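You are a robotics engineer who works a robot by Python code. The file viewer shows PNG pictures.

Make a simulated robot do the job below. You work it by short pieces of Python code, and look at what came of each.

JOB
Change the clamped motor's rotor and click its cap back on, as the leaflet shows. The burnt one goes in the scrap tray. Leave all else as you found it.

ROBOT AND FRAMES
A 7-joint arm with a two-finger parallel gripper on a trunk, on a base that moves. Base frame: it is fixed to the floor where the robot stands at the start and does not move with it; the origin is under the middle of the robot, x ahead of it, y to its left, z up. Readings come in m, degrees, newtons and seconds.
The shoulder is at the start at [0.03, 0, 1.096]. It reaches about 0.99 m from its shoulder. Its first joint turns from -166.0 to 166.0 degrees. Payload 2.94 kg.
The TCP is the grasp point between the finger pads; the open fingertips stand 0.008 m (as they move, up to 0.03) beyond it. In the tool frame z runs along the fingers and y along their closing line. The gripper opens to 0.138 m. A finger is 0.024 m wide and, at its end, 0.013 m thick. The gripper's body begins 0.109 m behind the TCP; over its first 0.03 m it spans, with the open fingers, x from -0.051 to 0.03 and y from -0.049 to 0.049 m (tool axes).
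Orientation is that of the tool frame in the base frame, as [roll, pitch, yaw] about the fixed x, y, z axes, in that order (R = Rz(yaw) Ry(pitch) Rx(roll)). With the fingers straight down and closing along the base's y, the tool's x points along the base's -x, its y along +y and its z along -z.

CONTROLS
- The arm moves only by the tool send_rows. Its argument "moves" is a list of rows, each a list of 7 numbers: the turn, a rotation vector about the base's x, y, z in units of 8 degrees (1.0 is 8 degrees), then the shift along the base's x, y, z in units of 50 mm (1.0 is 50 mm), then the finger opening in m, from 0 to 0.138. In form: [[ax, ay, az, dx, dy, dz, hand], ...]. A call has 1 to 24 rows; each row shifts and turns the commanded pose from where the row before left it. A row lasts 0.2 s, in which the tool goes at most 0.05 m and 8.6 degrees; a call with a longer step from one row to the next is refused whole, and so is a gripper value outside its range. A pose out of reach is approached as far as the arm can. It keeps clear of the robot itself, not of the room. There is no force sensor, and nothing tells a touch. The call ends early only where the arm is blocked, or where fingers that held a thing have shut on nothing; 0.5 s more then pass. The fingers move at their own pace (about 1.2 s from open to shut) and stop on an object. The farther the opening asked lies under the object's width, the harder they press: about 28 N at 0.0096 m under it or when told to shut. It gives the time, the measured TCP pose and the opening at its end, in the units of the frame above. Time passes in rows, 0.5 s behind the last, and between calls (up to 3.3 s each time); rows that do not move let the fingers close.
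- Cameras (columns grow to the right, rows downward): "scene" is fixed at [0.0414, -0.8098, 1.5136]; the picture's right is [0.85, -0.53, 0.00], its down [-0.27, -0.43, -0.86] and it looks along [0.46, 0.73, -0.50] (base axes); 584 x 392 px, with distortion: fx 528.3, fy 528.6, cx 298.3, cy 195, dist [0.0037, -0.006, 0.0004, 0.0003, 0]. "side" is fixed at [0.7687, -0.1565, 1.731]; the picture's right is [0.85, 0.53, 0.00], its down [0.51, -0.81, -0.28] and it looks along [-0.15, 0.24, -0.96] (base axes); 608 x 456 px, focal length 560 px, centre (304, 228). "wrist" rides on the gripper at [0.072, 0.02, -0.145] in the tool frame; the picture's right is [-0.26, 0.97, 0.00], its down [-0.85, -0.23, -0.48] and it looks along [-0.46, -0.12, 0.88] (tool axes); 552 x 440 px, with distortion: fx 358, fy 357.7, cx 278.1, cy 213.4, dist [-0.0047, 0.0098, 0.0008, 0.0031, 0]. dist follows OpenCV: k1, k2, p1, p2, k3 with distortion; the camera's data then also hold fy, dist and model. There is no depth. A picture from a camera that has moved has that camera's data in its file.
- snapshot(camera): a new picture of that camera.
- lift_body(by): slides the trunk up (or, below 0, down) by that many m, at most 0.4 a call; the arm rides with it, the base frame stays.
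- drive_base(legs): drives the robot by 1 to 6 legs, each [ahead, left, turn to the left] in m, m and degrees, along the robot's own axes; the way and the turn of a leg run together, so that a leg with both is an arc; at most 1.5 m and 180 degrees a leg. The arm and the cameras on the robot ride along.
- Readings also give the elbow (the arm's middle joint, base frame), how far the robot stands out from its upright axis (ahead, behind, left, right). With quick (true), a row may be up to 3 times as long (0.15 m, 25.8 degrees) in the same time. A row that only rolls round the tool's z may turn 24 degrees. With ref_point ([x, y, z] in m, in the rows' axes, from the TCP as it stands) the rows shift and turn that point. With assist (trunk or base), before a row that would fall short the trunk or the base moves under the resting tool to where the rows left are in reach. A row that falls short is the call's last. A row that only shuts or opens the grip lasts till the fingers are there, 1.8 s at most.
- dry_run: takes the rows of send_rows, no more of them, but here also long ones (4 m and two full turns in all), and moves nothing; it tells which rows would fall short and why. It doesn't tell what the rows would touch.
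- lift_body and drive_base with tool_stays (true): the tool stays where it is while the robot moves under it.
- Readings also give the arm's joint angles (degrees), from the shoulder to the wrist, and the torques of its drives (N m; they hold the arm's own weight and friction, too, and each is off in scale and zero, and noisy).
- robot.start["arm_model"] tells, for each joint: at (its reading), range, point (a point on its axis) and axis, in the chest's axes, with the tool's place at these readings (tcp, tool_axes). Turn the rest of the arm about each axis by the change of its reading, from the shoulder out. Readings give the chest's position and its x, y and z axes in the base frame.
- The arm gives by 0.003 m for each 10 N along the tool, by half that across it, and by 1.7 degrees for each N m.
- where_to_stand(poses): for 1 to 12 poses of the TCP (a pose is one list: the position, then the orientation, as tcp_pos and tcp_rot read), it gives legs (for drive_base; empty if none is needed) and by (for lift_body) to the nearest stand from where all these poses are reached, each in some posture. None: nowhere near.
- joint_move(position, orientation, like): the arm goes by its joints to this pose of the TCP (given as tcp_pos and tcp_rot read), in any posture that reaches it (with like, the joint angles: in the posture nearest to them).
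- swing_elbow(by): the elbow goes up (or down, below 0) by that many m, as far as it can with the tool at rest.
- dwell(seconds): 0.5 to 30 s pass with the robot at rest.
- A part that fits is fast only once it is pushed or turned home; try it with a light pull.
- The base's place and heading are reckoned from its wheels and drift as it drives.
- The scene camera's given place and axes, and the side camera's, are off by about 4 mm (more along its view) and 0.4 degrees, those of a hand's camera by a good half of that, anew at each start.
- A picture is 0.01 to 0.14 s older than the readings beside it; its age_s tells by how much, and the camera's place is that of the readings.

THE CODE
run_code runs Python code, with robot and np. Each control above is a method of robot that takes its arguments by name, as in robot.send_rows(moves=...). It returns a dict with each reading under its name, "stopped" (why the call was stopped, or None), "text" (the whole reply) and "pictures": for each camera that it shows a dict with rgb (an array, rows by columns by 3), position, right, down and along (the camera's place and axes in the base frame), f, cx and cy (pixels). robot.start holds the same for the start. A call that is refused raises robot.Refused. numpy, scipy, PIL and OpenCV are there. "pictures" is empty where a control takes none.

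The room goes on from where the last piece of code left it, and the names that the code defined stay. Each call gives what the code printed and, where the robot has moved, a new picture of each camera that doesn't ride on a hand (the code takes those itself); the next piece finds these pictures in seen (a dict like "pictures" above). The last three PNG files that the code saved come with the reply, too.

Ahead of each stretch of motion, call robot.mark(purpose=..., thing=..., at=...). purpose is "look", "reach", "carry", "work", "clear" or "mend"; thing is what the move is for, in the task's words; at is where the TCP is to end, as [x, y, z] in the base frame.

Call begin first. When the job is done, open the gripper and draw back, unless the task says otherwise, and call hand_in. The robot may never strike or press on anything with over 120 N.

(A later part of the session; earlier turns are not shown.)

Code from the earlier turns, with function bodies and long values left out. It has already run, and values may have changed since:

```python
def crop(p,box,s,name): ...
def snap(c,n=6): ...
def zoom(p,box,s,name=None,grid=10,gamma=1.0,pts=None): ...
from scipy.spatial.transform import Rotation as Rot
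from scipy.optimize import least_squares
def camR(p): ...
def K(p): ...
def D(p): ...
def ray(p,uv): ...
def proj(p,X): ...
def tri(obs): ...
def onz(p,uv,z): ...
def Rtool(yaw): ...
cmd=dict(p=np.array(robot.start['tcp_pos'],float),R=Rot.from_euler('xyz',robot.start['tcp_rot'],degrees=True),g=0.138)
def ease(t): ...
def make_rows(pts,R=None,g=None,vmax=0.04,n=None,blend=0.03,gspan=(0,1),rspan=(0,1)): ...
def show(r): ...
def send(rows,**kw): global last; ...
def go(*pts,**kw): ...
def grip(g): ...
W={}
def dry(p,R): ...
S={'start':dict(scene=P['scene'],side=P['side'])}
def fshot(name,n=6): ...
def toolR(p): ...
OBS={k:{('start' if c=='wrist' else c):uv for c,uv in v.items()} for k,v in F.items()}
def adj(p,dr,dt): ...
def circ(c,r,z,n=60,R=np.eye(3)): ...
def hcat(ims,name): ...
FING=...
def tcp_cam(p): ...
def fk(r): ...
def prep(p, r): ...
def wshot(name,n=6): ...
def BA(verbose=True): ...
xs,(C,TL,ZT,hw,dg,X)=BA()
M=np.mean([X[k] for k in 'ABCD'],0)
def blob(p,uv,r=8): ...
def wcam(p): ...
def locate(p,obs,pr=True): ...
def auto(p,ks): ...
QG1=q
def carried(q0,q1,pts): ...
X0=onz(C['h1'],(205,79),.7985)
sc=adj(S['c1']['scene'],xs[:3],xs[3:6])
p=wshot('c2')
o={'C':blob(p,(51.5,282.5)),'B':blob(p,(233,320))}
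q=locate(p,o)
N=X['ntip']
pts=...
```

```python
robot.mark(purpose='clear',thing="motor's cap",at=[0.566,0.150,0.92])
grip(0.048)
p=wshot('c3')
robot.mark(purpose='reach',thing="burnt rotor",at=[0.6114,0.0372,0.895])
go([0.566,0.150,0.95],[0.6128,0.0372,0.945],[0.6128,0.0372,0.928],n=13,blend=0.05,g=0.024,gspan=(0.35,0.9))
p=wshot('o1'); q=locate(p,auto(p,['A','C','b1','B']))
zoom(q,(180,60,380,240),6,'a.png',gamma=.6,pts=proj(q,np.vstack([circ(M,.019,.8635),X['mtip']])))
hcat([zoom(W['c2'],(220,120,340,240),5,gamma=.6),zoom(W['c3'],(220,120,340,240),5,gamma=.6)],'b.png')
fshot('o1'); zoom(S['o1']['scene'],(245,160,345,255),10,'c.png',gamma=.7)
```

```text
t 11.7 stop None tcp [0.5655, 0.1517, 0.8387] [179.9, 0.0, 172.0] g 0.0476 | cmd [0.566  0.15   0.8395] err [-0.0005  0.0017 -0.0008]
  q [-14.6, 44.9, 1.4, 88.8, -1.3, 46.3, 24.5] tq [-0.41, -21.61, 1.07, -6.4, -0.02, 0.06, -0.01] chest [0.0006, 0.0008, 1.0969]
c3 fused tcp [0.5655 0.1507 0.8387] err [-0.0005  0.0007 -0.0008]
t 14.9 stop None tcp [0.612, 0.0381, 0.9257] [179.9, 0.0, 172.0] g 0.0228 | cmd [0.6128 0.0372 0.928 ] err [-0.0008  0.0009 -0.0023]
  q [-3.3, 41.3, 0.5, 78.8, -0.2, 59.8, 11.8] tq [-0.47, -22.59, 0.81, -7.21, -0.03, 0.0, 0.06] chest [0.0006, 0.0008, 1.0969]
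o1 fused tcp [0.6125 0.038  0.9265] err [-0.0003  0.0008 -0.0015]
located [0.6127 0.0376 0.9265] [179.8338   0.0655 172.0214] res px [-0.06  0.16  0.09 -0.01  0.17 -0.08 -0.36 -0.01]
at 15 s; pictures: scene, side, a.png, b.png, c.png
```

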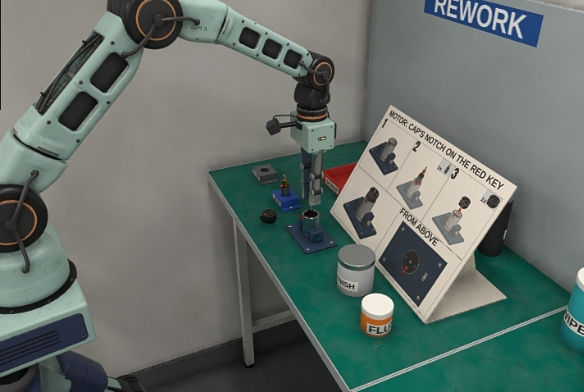

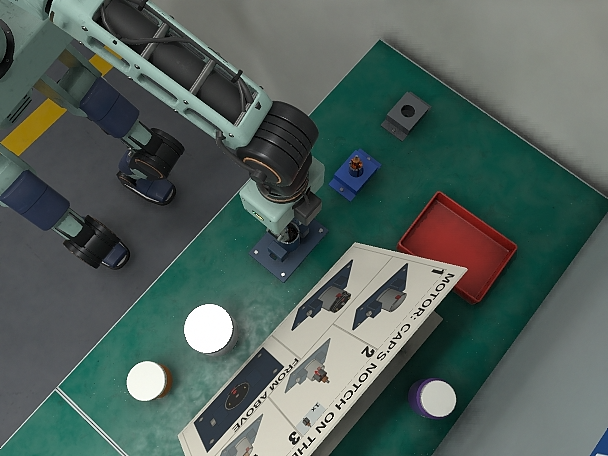

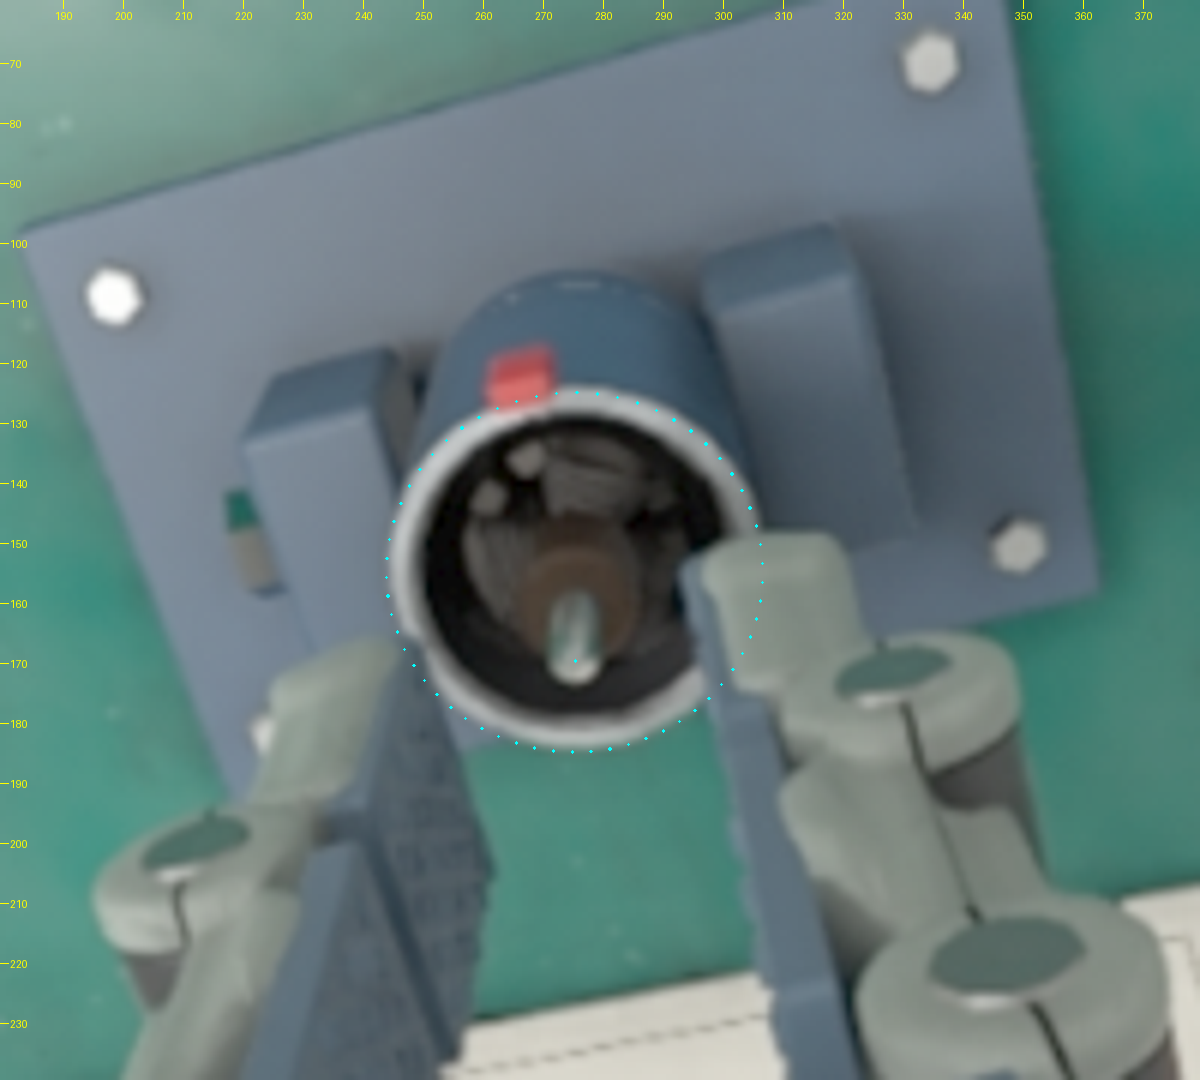

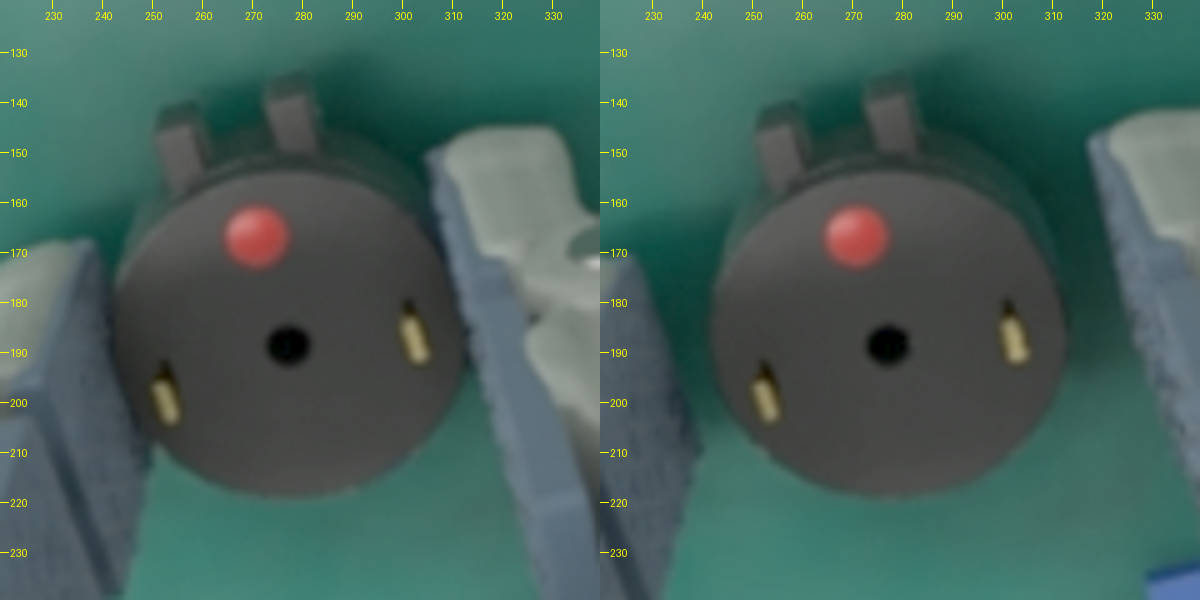

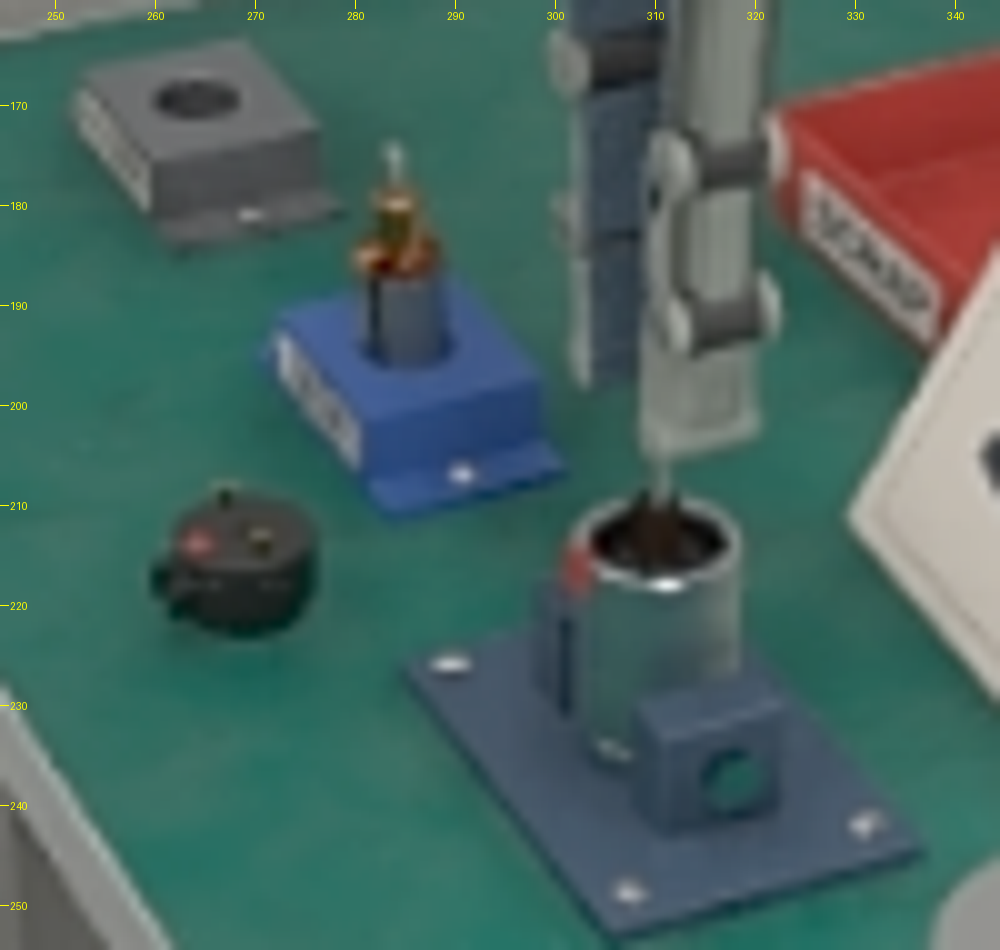

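```python
for s in ['h1','h2','h3','g1','c1','o1']:
    ks=['A','C','b1']+(['B'] if s in('c1','o1') else [])+(['D'] if s=='h1' else [])
    for k,uv in auto(W[s],ks).items(): OBS[k][s]=uv
OBS['C']['c2']=(50.9,283.4); OBS['B']['c2']=(232.9,321.6); OBS['ntip']['c2']=(464.8,356.8); OBS['mtip']['o1']=(275.2,169.3)
OBS['ocom']={'c2':(100.8,395.7),'o1':(275.5,160.3)}
OBS['ncom']={'c2':(453.6,331.0),'h1':(524.6,88.2),'start':(335.2,292.2),'scene':(284,179.2)}
OBS['key']={'c2':(87.4,358.4),'o1':(266.6,124.2),'c1':(269.6,120),'side':(277.6,223.5)}
hcat([zoom(W['c2'],(440,190,500,310),8,gamma=.7),zoom(W['c2'],(20,250,70,310),8,gamma=.7),zoom(W['c2'],(215,295,260,340),8,gamma=.7)],'a.png')
FING+=[('o1','o1',1,-1,(248.3,165)),('o1','o1',-1,-1,(262,205)),('o1','o1',1,1,(292.4,153.3))]
xs,(C,TL,ZT,hw,dg,X)=BA()
M=np.mean([X[k] for k in 'ABCD'],0); print(M)
```

```text
ntip h1 [-0.7066 -0.0596]
f h2 h2 1 -1 [ 0.7262 -0.1306]
cost 40.73828963475815 mount [-0.0334  0.0919 -0.0483] [0.0012 0.0009 0.0013] zt {'h1': np.float64(0.027757241803990185), 'h2': np.float64(0.02836368007521918), 'o1': np.float64(0.02842311480104996), 'start': np.float64(0.007910342846157296)} hw,dg (np.float64(0.011770435458760047), np.float64(0.0005656152143863074))
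scene [-0.2748  0.0301  0.0409] [0.0014 0.0002 0.0007] side [-0.1738 -0.1926  0.0317] [-0.0003 -0.0001  0.0008]
c1 [-0.0109  0.0039 -0.0081] [-0.0001  0.0002 -0.0002] [0.6114 0.0368 0.9424] [179.8168  -0.0429 172.0275]
c2 [0.0001 0.0119 0.0065] [-0.0008 -0.0001 -0.0002] [0.5646 0.1506 0.8385] [179.8057   0.0704 172.0566]
g1 [-0.0115 -0.01   -0.0035] [ 0.0002 -0.     -0.0003] [0.6107 0.0371 0.8977] [179.7031   0.1082 172.0212]
h1 [-0.0403 -0.0114 -0.0221] [-0.0007 -0.0006 -0.0005] [0.6062 0.0383 0.9735] [179.762    0.2331 171.9882]
h2 [0.0284 0.0383 0.0311] [0.0006 0.0006 0.0008] [0.6143 0.0384 0.9117] [179.7541  -0.0892 171.9815]
h3 [ 0.0028 -0.0009 -0.0274] [0.0001 0.0001 0.0003] [0.6103 0.0392 0.8965] [179.8005   0.0915 171.9851]
o1 [0.002  0.011  0.0018] [ 0.0004 -0.0003  0.0002] [0.6129 0.0377 0.9266] [179.83     0.0429 172.021 ]
start [ 0.0898 -0.0139 -0.0141] [0.     0.0003 0.0001] [0.4291 0.1922 1.0411] [ 179.8866   -0.0021 -179.9243]
A [0.5887 0.0912 0.8067]
B [0.6484 0.0829 0.8068]
C [ 0.5748 -0.0082  0.8067]
D [ 0.6341 -0.0166  0.8068]
mtip [0.6115 0.0374 0.8859]
dot [0.5996 0.039  0.8789]
ntip [0.6407 0.203  0.8802]
b1 [0.6397 0.1667 0.8031]
b2 [0.6507 0.2429 0.8031]
g1 [0.6605 0.3156 0.803 ]
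gh [0.6661 0.3537 0.8207]
bc1 [0.6157 0.1785 0.8206]
bc2 [0.6658 0.1712 0.8208]
bc3 [0.6743 0.2312 0.8207]
bc4 [0.6246 0.238  0.8207]
pA [0.5805 0.1024 0.8028]
pC [ 0.5638 -0.0161  0.8027]
pD [ 0.6428 -0.0275  0.8028]
ocom [0.6112 0.0375 0.872 ]
ncom [0.6419 0.2041 0.8657]
key [0.5916 0.0405 0.8657]
[0.6115 0.0373 0.8067]
at 15 s; pictures: a.png
```

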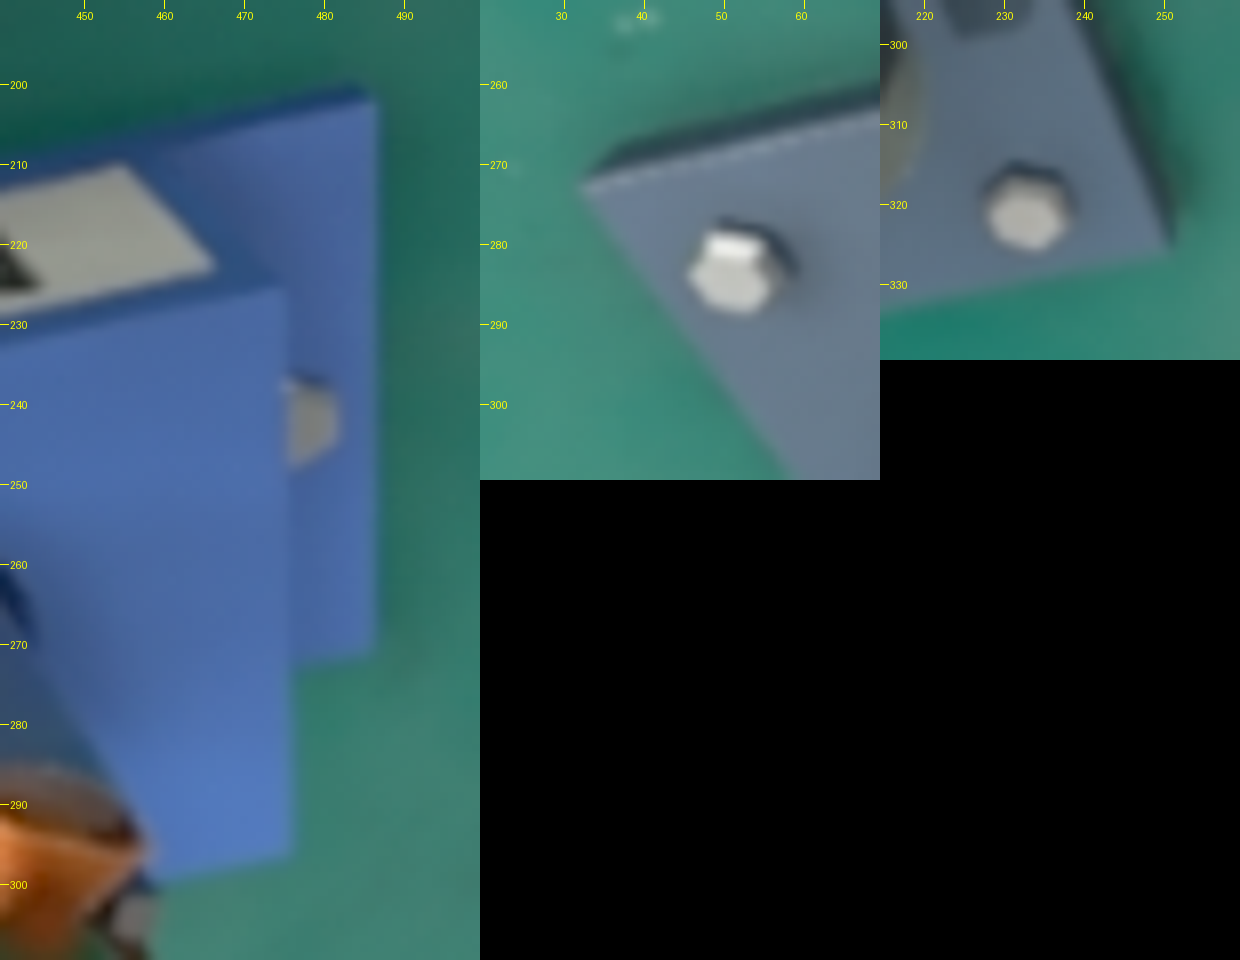

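```python
OBS['C']['c2']=(50.6,284.6); OBS['pC']['c2']=(31.5,273); OBS['bc4']['c2']=(475.2,225.2); OBS['bc3']['c2']=(476.3,296.3)
xs,(C,TL,ZT,hw,dg,X)=BA(False); M=np.mean([X[k] for k in 'ABCD'],0)
for k in ['mtip','ocom','key','ntip','ncom']: print(k,X[k])
E=[('c2',(71,374)),('c2',(103,352.4)),('c2',(80,391.3)),('c2',(120,355.8)),('c2',(75,363)),('o1',(244.2,155)),('o1',(276,123.8)),('o1',(275,184.3)),('o1',(305.7,146)),('c1',(248.5,147)),('c1',(280,119.3)),('c1',(307.3,145))]
s=least_squares(lambda x:[np.linalg.norm(onz(C[c],uv,x[2])[:2]-x[:2])-x[3] for c,uv in E],[M[0],M[1],.863,.019],x_scale=.001); print(s.x,s.fun,M); RIM=s.x
print(TL['o1'][0])
robot.mark(purpose='reach',thing="burnt rotor",at=[0.6114,0.0373,0.893])
tz=RIM[2]+0.0022+0.0286
go(cmd['p']+np.array([M[0],M[1],tz])-TL['o1'][0],n=5,g=0.018)
p=wshot('o2'); q=locate(p,auto(p,['A','C','b1']))
zoom(q,(180,90,380,260),6,'a.png',gamma=.6,pts=proj(q,np.vstack([circ(RIM,RIM[3],RIM[2]),X['mtip']])))
fshot('o2'); zoom(S['o2']['scene'],(285,180,340,250),14,'c.png',gamma=.7)
```

```text
mtip [0.6115 0.0374 0.8861]
ocom [0.6113 0.0373 0.8715]
key [0.5917 0.0404 0.8653]
ntip [0.6408 0.2031 0.8803]
ncom [0.642  0.2042 0.8657]
[0.6118 0.0373 0.8621 0.0193] [-0.0002  0.0005  0.0007  0.0002 -0.0003 -0.0002 -0.     -0.0001 -0.0003 -0.0002 -0.0001 -0.0001] [0.6116 0.0373 0.8068]
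[0.6129 0.0376 0.9266]
t 16.2 stop None tcp [0.6093, 0.0368, 0.895] [179.9, 0.0, 172.0] g 0.0188 | cmd [0.6116 0.0369 0.8942] err [-0.0023 -0.0001  0.0008]
  q [-3.2, 43.5, 0.4, 80.8, -0.2, 55.6, 11.7] tq [0.13, -22.27, 0.88, -7.1, 0.05, -0.06, 0.01] chest [0.0006, 0.0008, 1.0969]
o2 fused tcp [0.6103 0.0362 0.8942] err [-0.0012 -0.0008 -0.0001]
located [0.6107 0.0368 0.8946] [179.7908   0.1146 172.0319] res px [ 0.13  0.05 -0.08 -0.02  0.06  0.03]
at 16 s; pictures: scene, side, a.png, c.png
```

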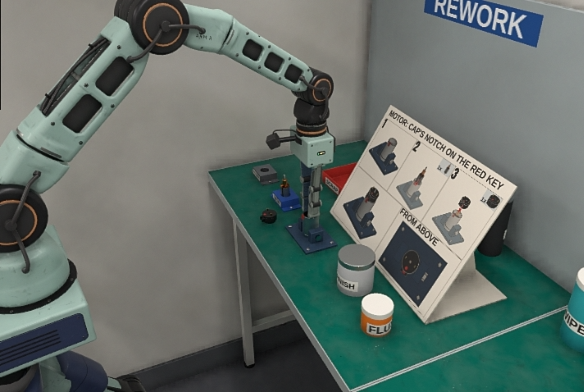

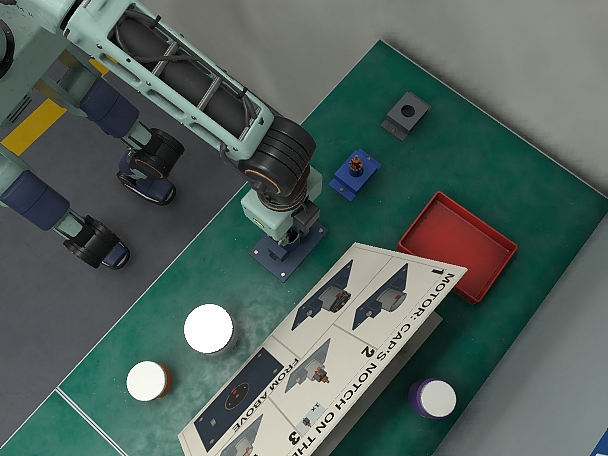

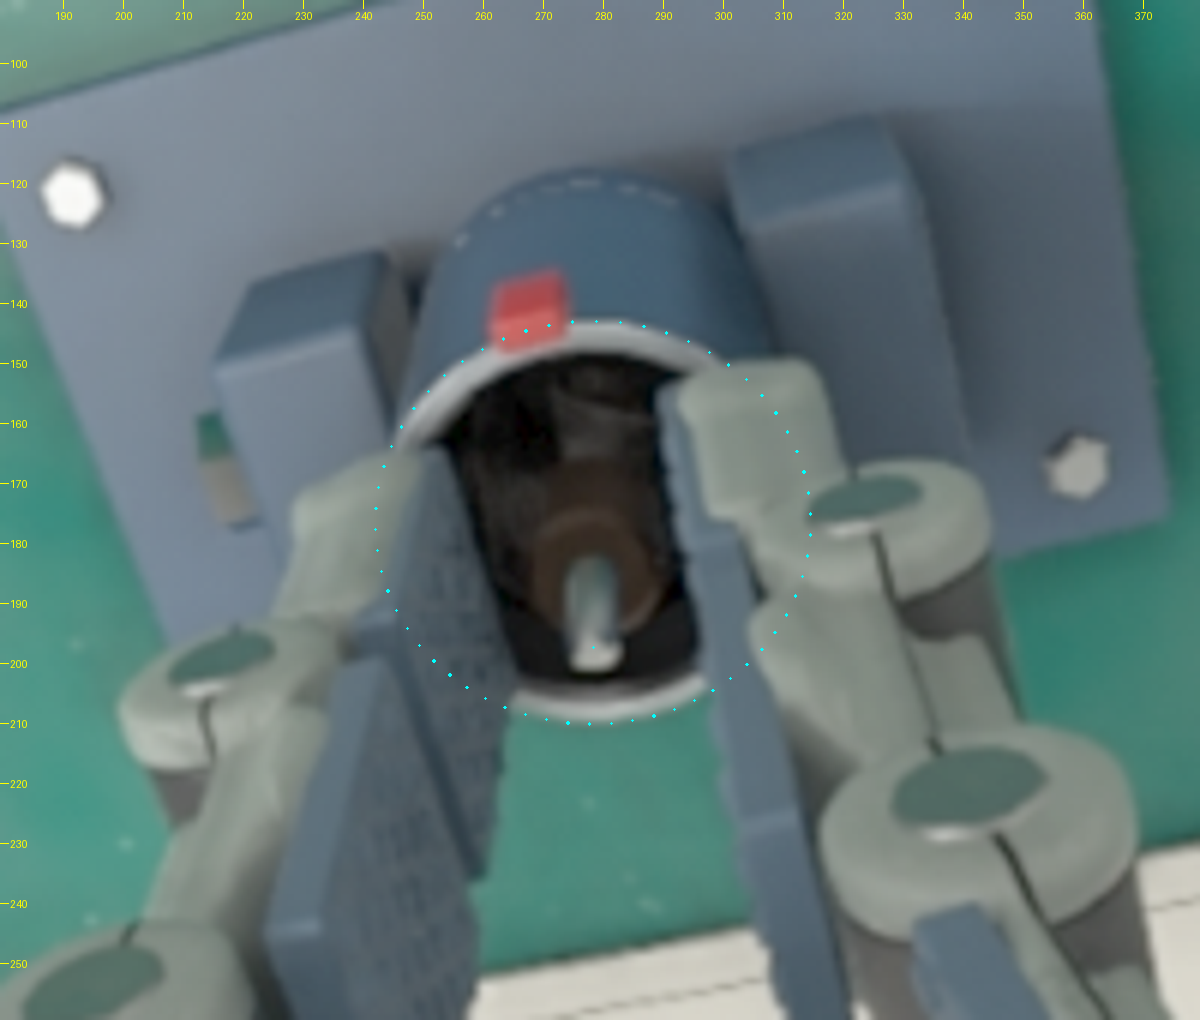

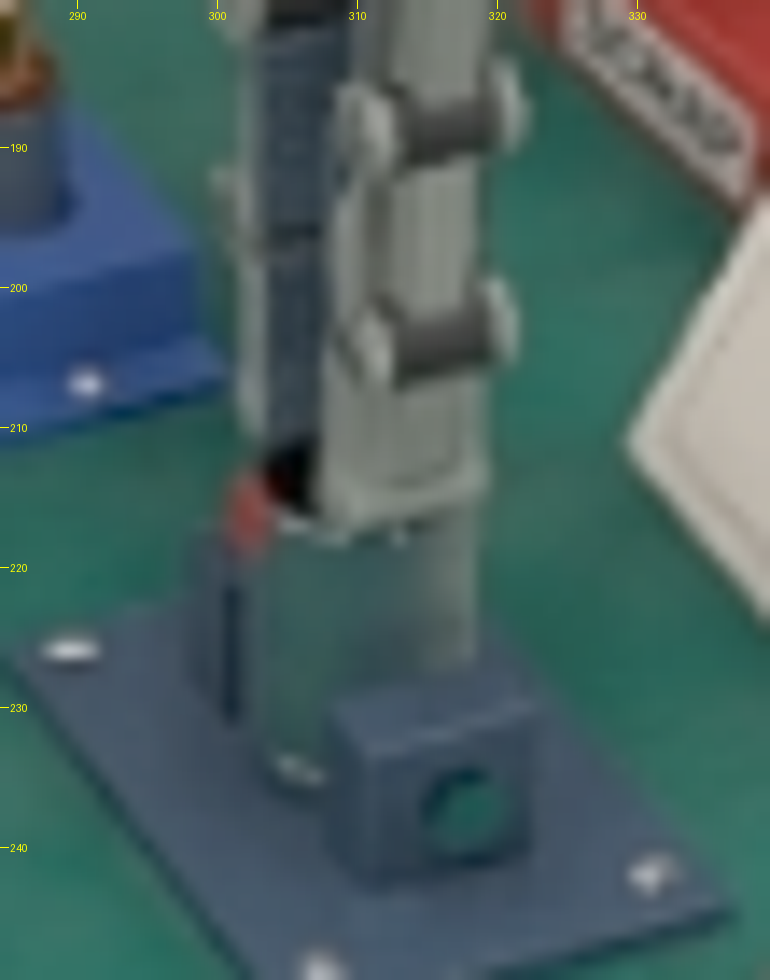

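```python
send([[0,0,0,0.0006/.05,0.0003/.05,-0.0018/.05,0.018],[0,0,0,0,0,0,0.0]])
p=wshot('o3'); q=locate(p,auto(p,['A','C','b1','B'])); QO3=q
zoom(q,(200,110,360,250),7,'a.png',gamma=.6,pts=proj(q,np.vstack([circ(RIM,RIM[3],RIM[2]),X['mtip'],circ(X['ocom'],.0055,X['ocom'][2],24)])))
```

```text
t 17.1 stop None tcp [0.6104, 0.037, 0.8927] [180.0, 0.1, 171.9] g 0.0121 | cmd [0.6122 0.0372 0.8924] err [-0.0018 -0.0002  0.0003]
  q [-3.3, 43.6, 0.4, 80.7, -0.3, 55.5, 11.8] tq [-1.01, -21.35, 0.73, -6.63, 0.11, -0.05, 0.05] chest [0.0005, 0.0008, 1.0969]
o3 fused tcp [0.6108 0.0369 0.8924] err [-0.0014 -0.0003 -0.    ]
located [0.6111 0.0372 0.8925] [179.9264   0.159  171.9958] res px [-0.    0.01 -0.    0.04 -0.08 -0.1   0.17  0.08]
at 17 s; pictures: scene, side, a.png
```

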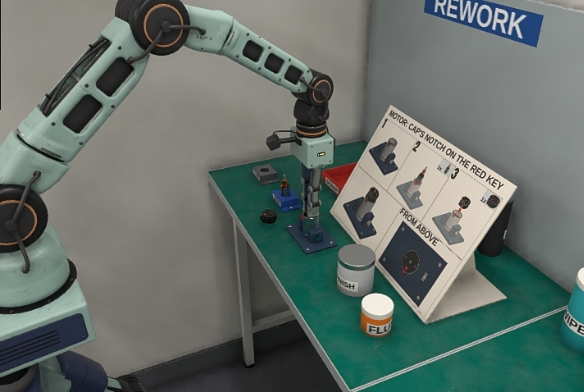

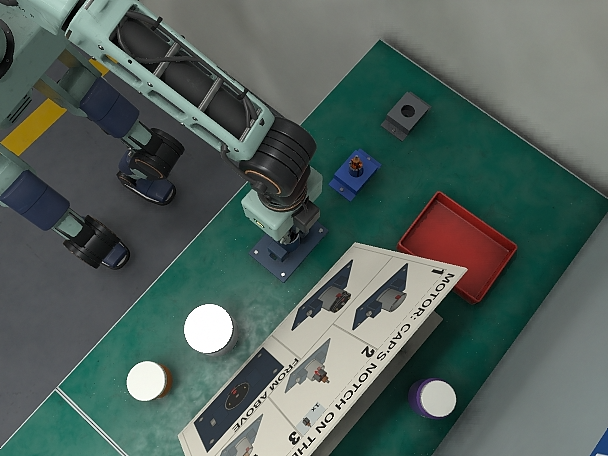

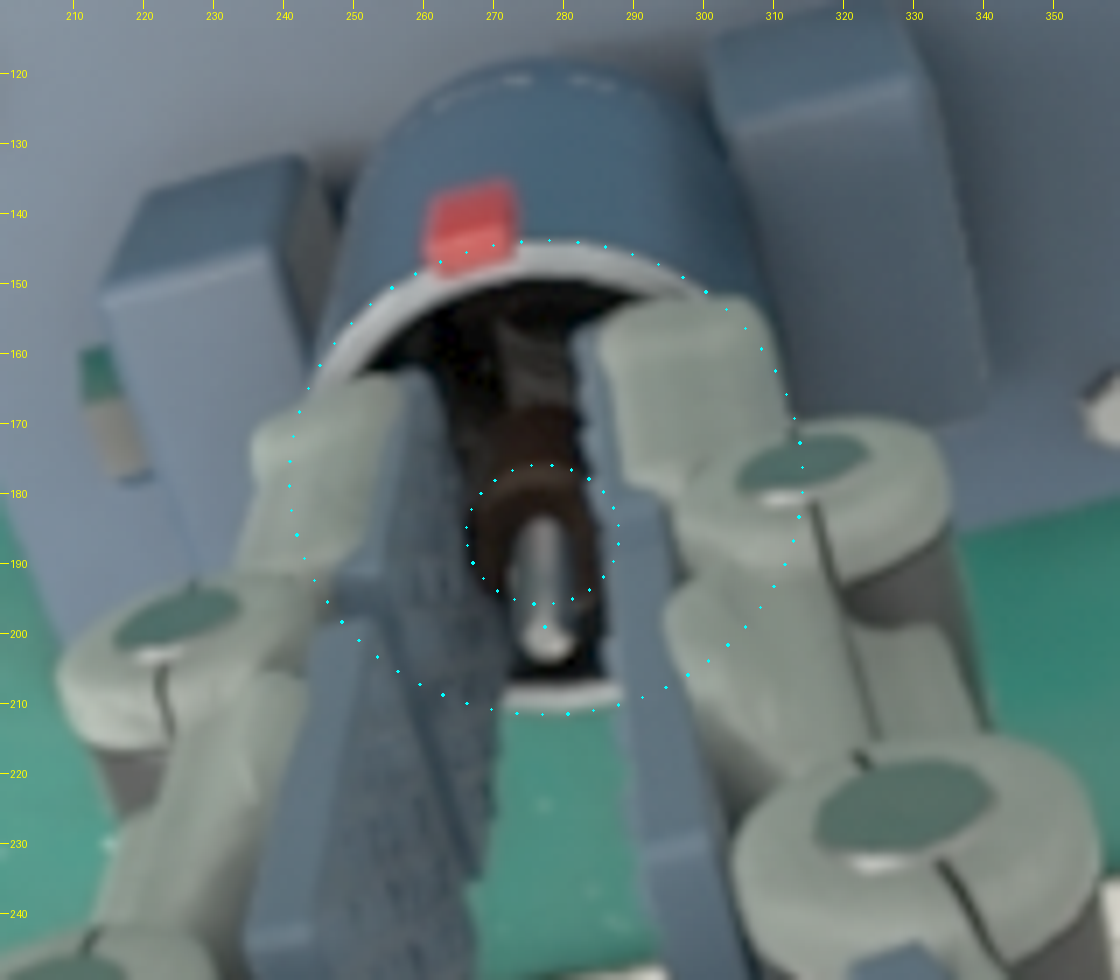

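```python
robot.mark(purpose='work',thing="burnt rotor",at=[0.611,0.037,0.977])
go(cmd['p']+[0,0,0.085],n=11)
p=wshot('o4'); q=locate(p,auto(p,['A','C','b1','B'])); QO4=q
zoom(q,(200,80,360,230),7,'a.png',gamma=.55,pts=proj(q,carried(QO3,q,np.vstack([X['mtip'],circ(X['ocom'],.0055,X['ocom'][2],24)]))))
fshot('o4')
def scam(n): return adj(S[n]['scene'],xs[:3],xs[3:6])
def dcam(n): return adj(S[n]['side'],xs[6:9],xs[9:12])
ax=carried(QO3,q,[[M[0],M[1],z] for z in np.arange(.80,.871,.01)])
hcat([zoom(scam('o4'),(290,165,330,230),16,gamma=.6,pts=proj(scam('o4'),ax)),zoom(dcam('o4'),(260,200,310,255),14,gamma=.6,pts=proj(dcam('o4'),ax))],'b.png')
```

```text
t 19.6 stop None tcp [0.6114, 0.037, 0.9782] [180.0, 0.1, 171.9] g 0.0121 | cmd [0.6122 0.0372 0.9774] err [-0.0008 -0.0002  0.0008]
  q [-3.3, 37.9, 0.4, 75.9, -0.2, 66.1, 11.7] tq [-0.34, -21.31, 0.66, -8.3, 0.07, 0.08, 0.0] chest [0.0007, 0.0008, 1.0969]
o4 fused tcp [0.6118 0.0368 0.9777] err [-0.0004 -0.0004  0.0003]
located [0.6114 0.0376 0.9775] [179.8298   0.0973 171.9979] res px [-0.11 -0.09  0.18 -0.   -0.05 -0.1   0.1   0.04]
at 20 s; pictures: scene, side, a.png, b.png
```

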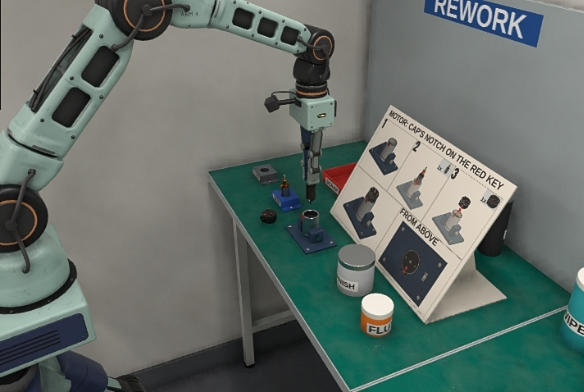

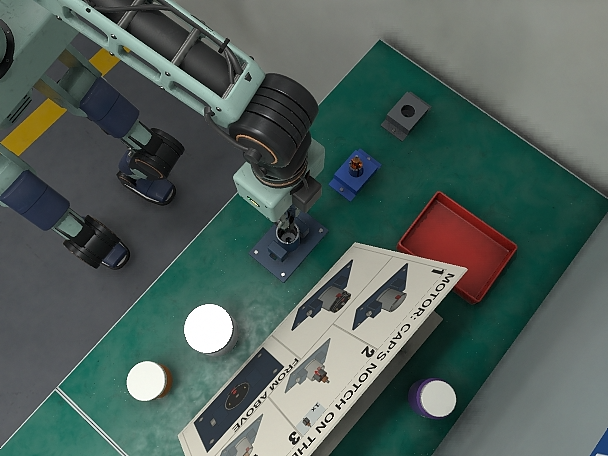

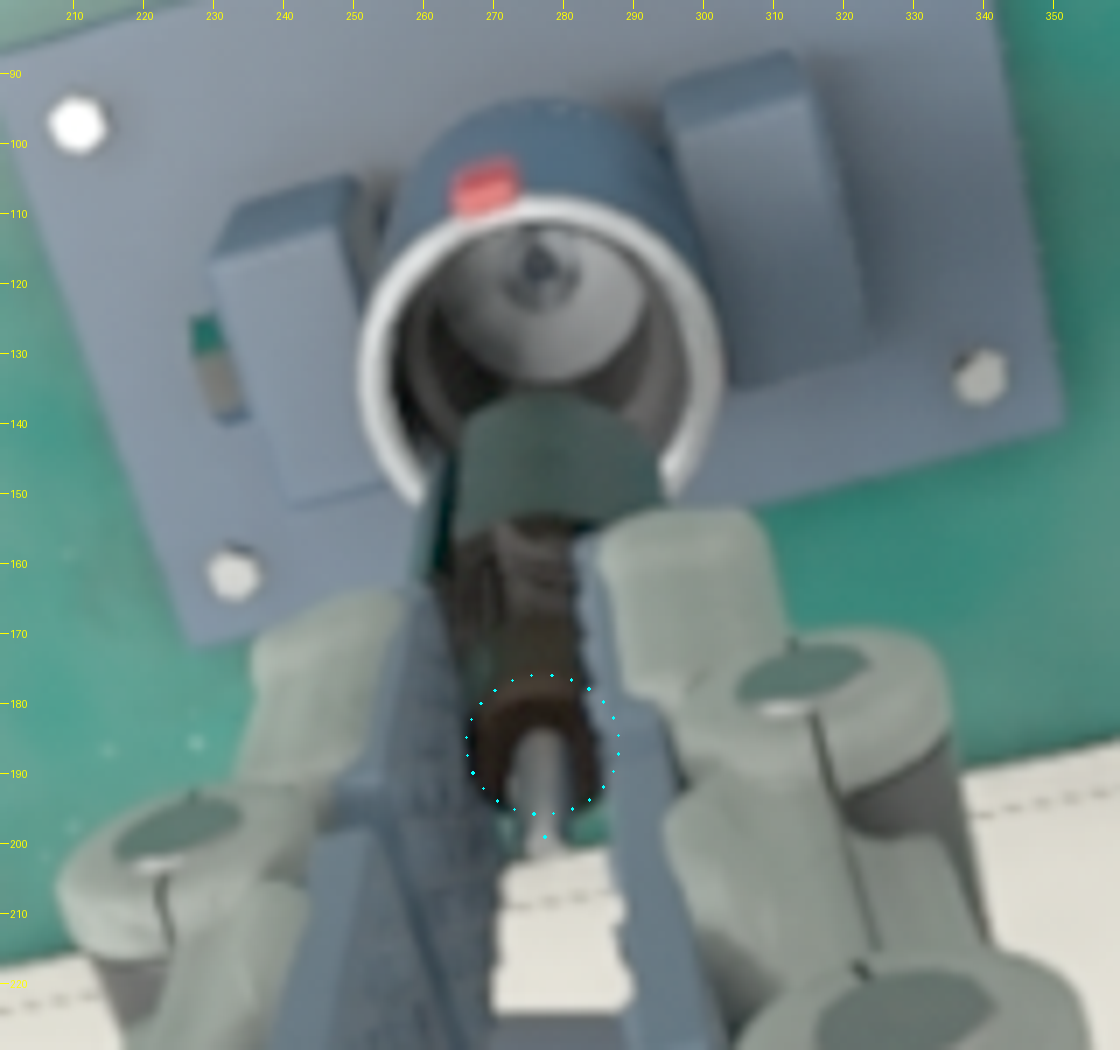

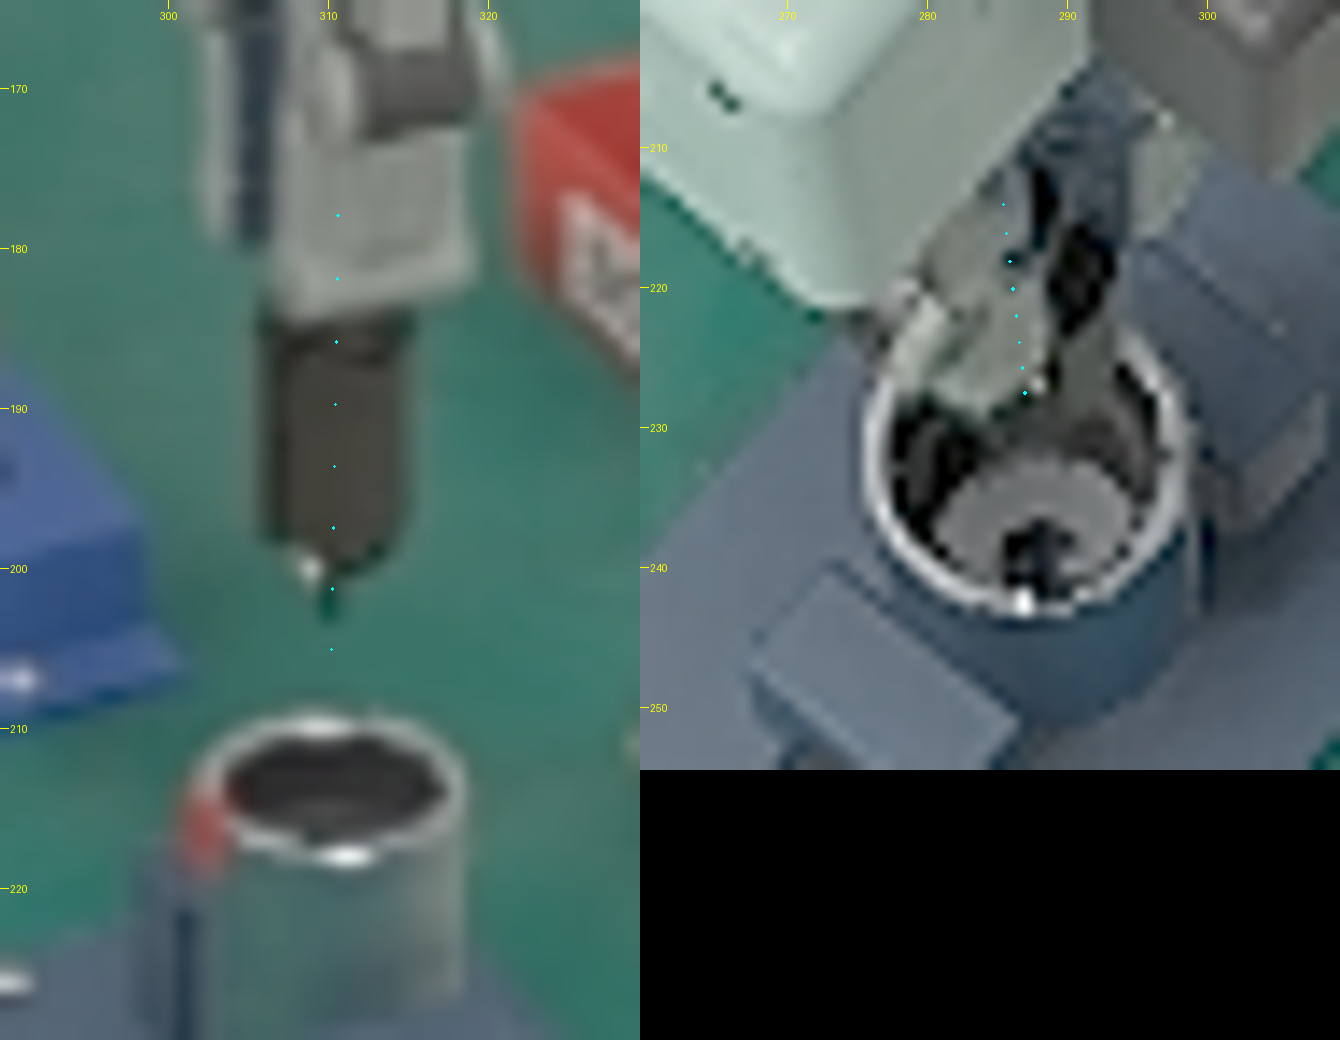

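```python
print(tri([(C['scene'],(322,170.5)),(C['side'],(438.5,191.5)),(C['start'],(378.5,348))]))
print(tri([(C['side'],(398,246.5)),(C['start'],(296,357)),(C['h2'],(457,285))]))
for uv in [(438.5,191),(517,246),(474,303),(397,247)]: print(onz(C['side'],uv,0.833))
print('floor corner',tri([(C['side'],(508.3,250.5))]*1+[(C['h1'],(532,315))]), tri([(C['side'],(470,293)),(C['h1'],(532,315))]))
Rtr=Rot.from_euler('z',-4,degrees=True)*Rot.from_euler('y',-36,degrees=True)*Rtool(0)
tipT=np.array([0.885,0.180,0.806]); T=tipT-Rtr.apply([0,0,0.0875]); print(T,'cam',T+Rtr.apply([.072,.02,-.145]))
rows=make_rows([[0.67,0.17,1.0],[0.815,0.185,0.96],T],R=Rtr,n=17,blend=0.08,rspan=(0.05,0.75))
print(robot.dry_run(moves=rows)['text'])
zoom(dcam('o4'),(385,180,530,315),8,'a.png',gamma=.7,pts=proj(C['side'],[tipT,tipT-[.081,0,0]]))
zoom(C['h1'],(420,190,552,360),6,'b.png',gamma=.7,pts=proj(C['h1'],[tipT,tipT-[.081,0,0]]))
```

```text
(array([0.7864, 0.2416, 0.8329]), [array([0.1, 0.1]), array([ 0.2, -0.6]), array([-0.4,  0. ])])
(array([0.7762, 0.1242, 0.8299]), [array([ 1.4, -1.6]), array([-1.1, -0.8]), array([-2.6,  0.9])])
[0.7862 0.2412 0.833 ]
[0.9419 0.2245 0.833 ]
[0.9249 0.1025 0.833 ]
[0.7745 0.118  0.833 ]
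floor corner (array([0.9383, 0.2215, 0.8047]), [array([-0.,  0.]), array([ 0.1, -0. ])]) (array([0.9083, 0.1637, 0.822 ]), [array([ 10.1, -25.6]), array([-46.9,   7.9])])
[0.8337 0.1836 0.8768] cam [0.692  0.2135 0.9518]
every row is in reach
at 20 s; pictures: scene, side, a.png, b.png
```

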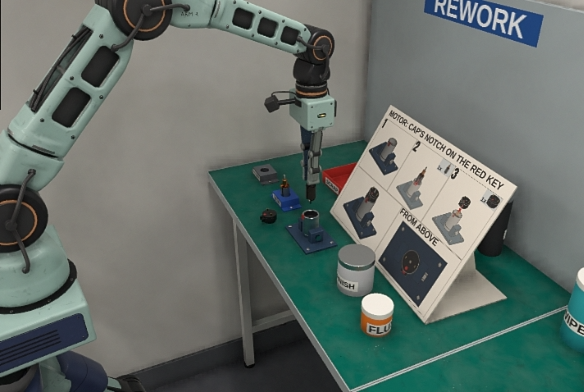

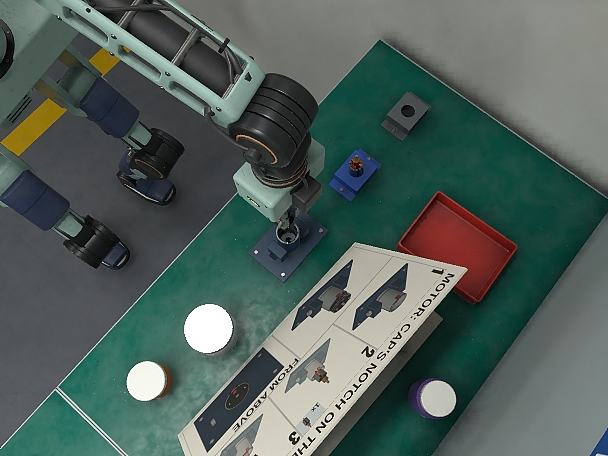

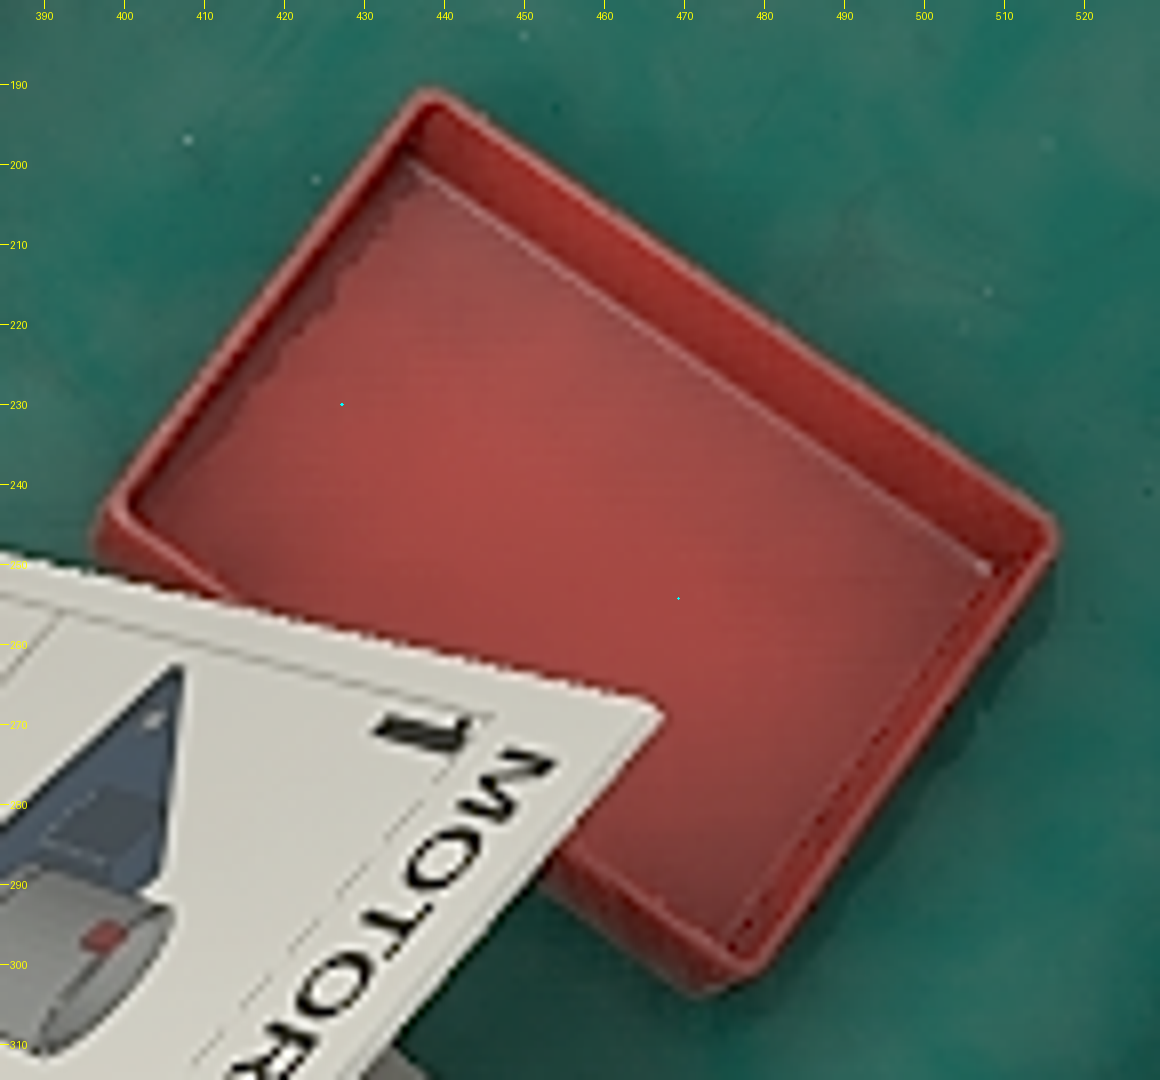

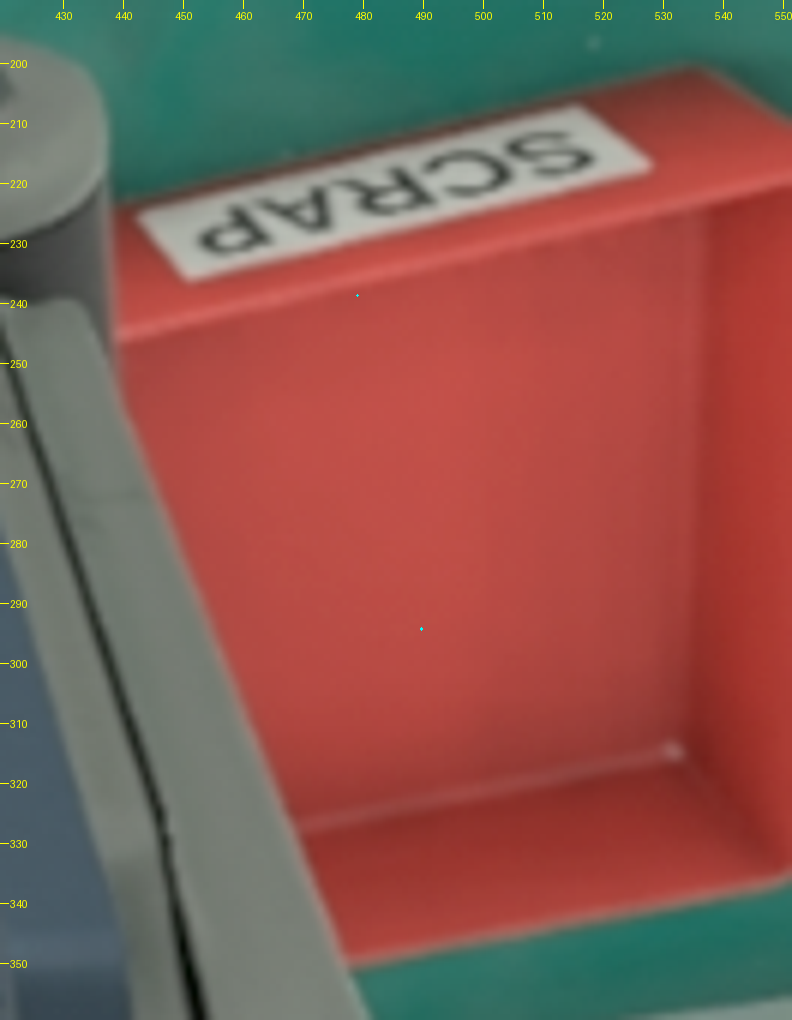

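```python
Rtr=Rot.from_euler('z',-4,degrees=True)*Rot.from_euler('y',-38,degrees=True)*Rtool(0)
tipT=np.array([0.888,0.180,0.8055]); T=tipT-Rtr.apply([0,0,0.0875])
rows=make_rows([[0.67,0.17,1.0],[0.815,0.185,0.96],T],R=Rtr,n=17,blend=0.08,rspan=(0.05,0.75))
t=robot.dry_run(moves=rows)['text']; print(t)
if t.startswith('every'):
    robot.mark(purpose='carry',thing="burnt rotor",at=[float(v) for v in T])
    send(rows)
    p=wshot('t1'); fshot('t1')
    zoom(p,(0,0,552,440),2,'a.png',gamma=.7,grid=50)
    zoom(dcam('t1'),(385,150,530,315),6,'b.png',gamma=.7,pts=proj(C['side'],[tipT]))
    zoom(dcam('t1'),(260,205,315,260),16,'c.png',gamma=.7)
```

```text
every row is in reach
t 23.4 stop None tcp [0.8331, 0.1819, 0.874] [179.7, 37.9, 175.7] g 0.0121 | cmd [0.8343 0.1838 0.8745] err [-0.0012 -0.0019 -0.0005]
  q [-21.0, 64.6, -9.1, 53.5, -13.3, 27.5, 33.8] tq [-0.13, -27.66, -0.43, -9.03, -0.28, -0.93, 0.02] chest [0.0007, 0.0008, 1.0969]
t1 fused tcp [0.8332 0.1823 0.8744] err [-0.001  -0.0014 -0.0001]
at 23 s; pictures: scene, side, a.png, b.png, c.png
```

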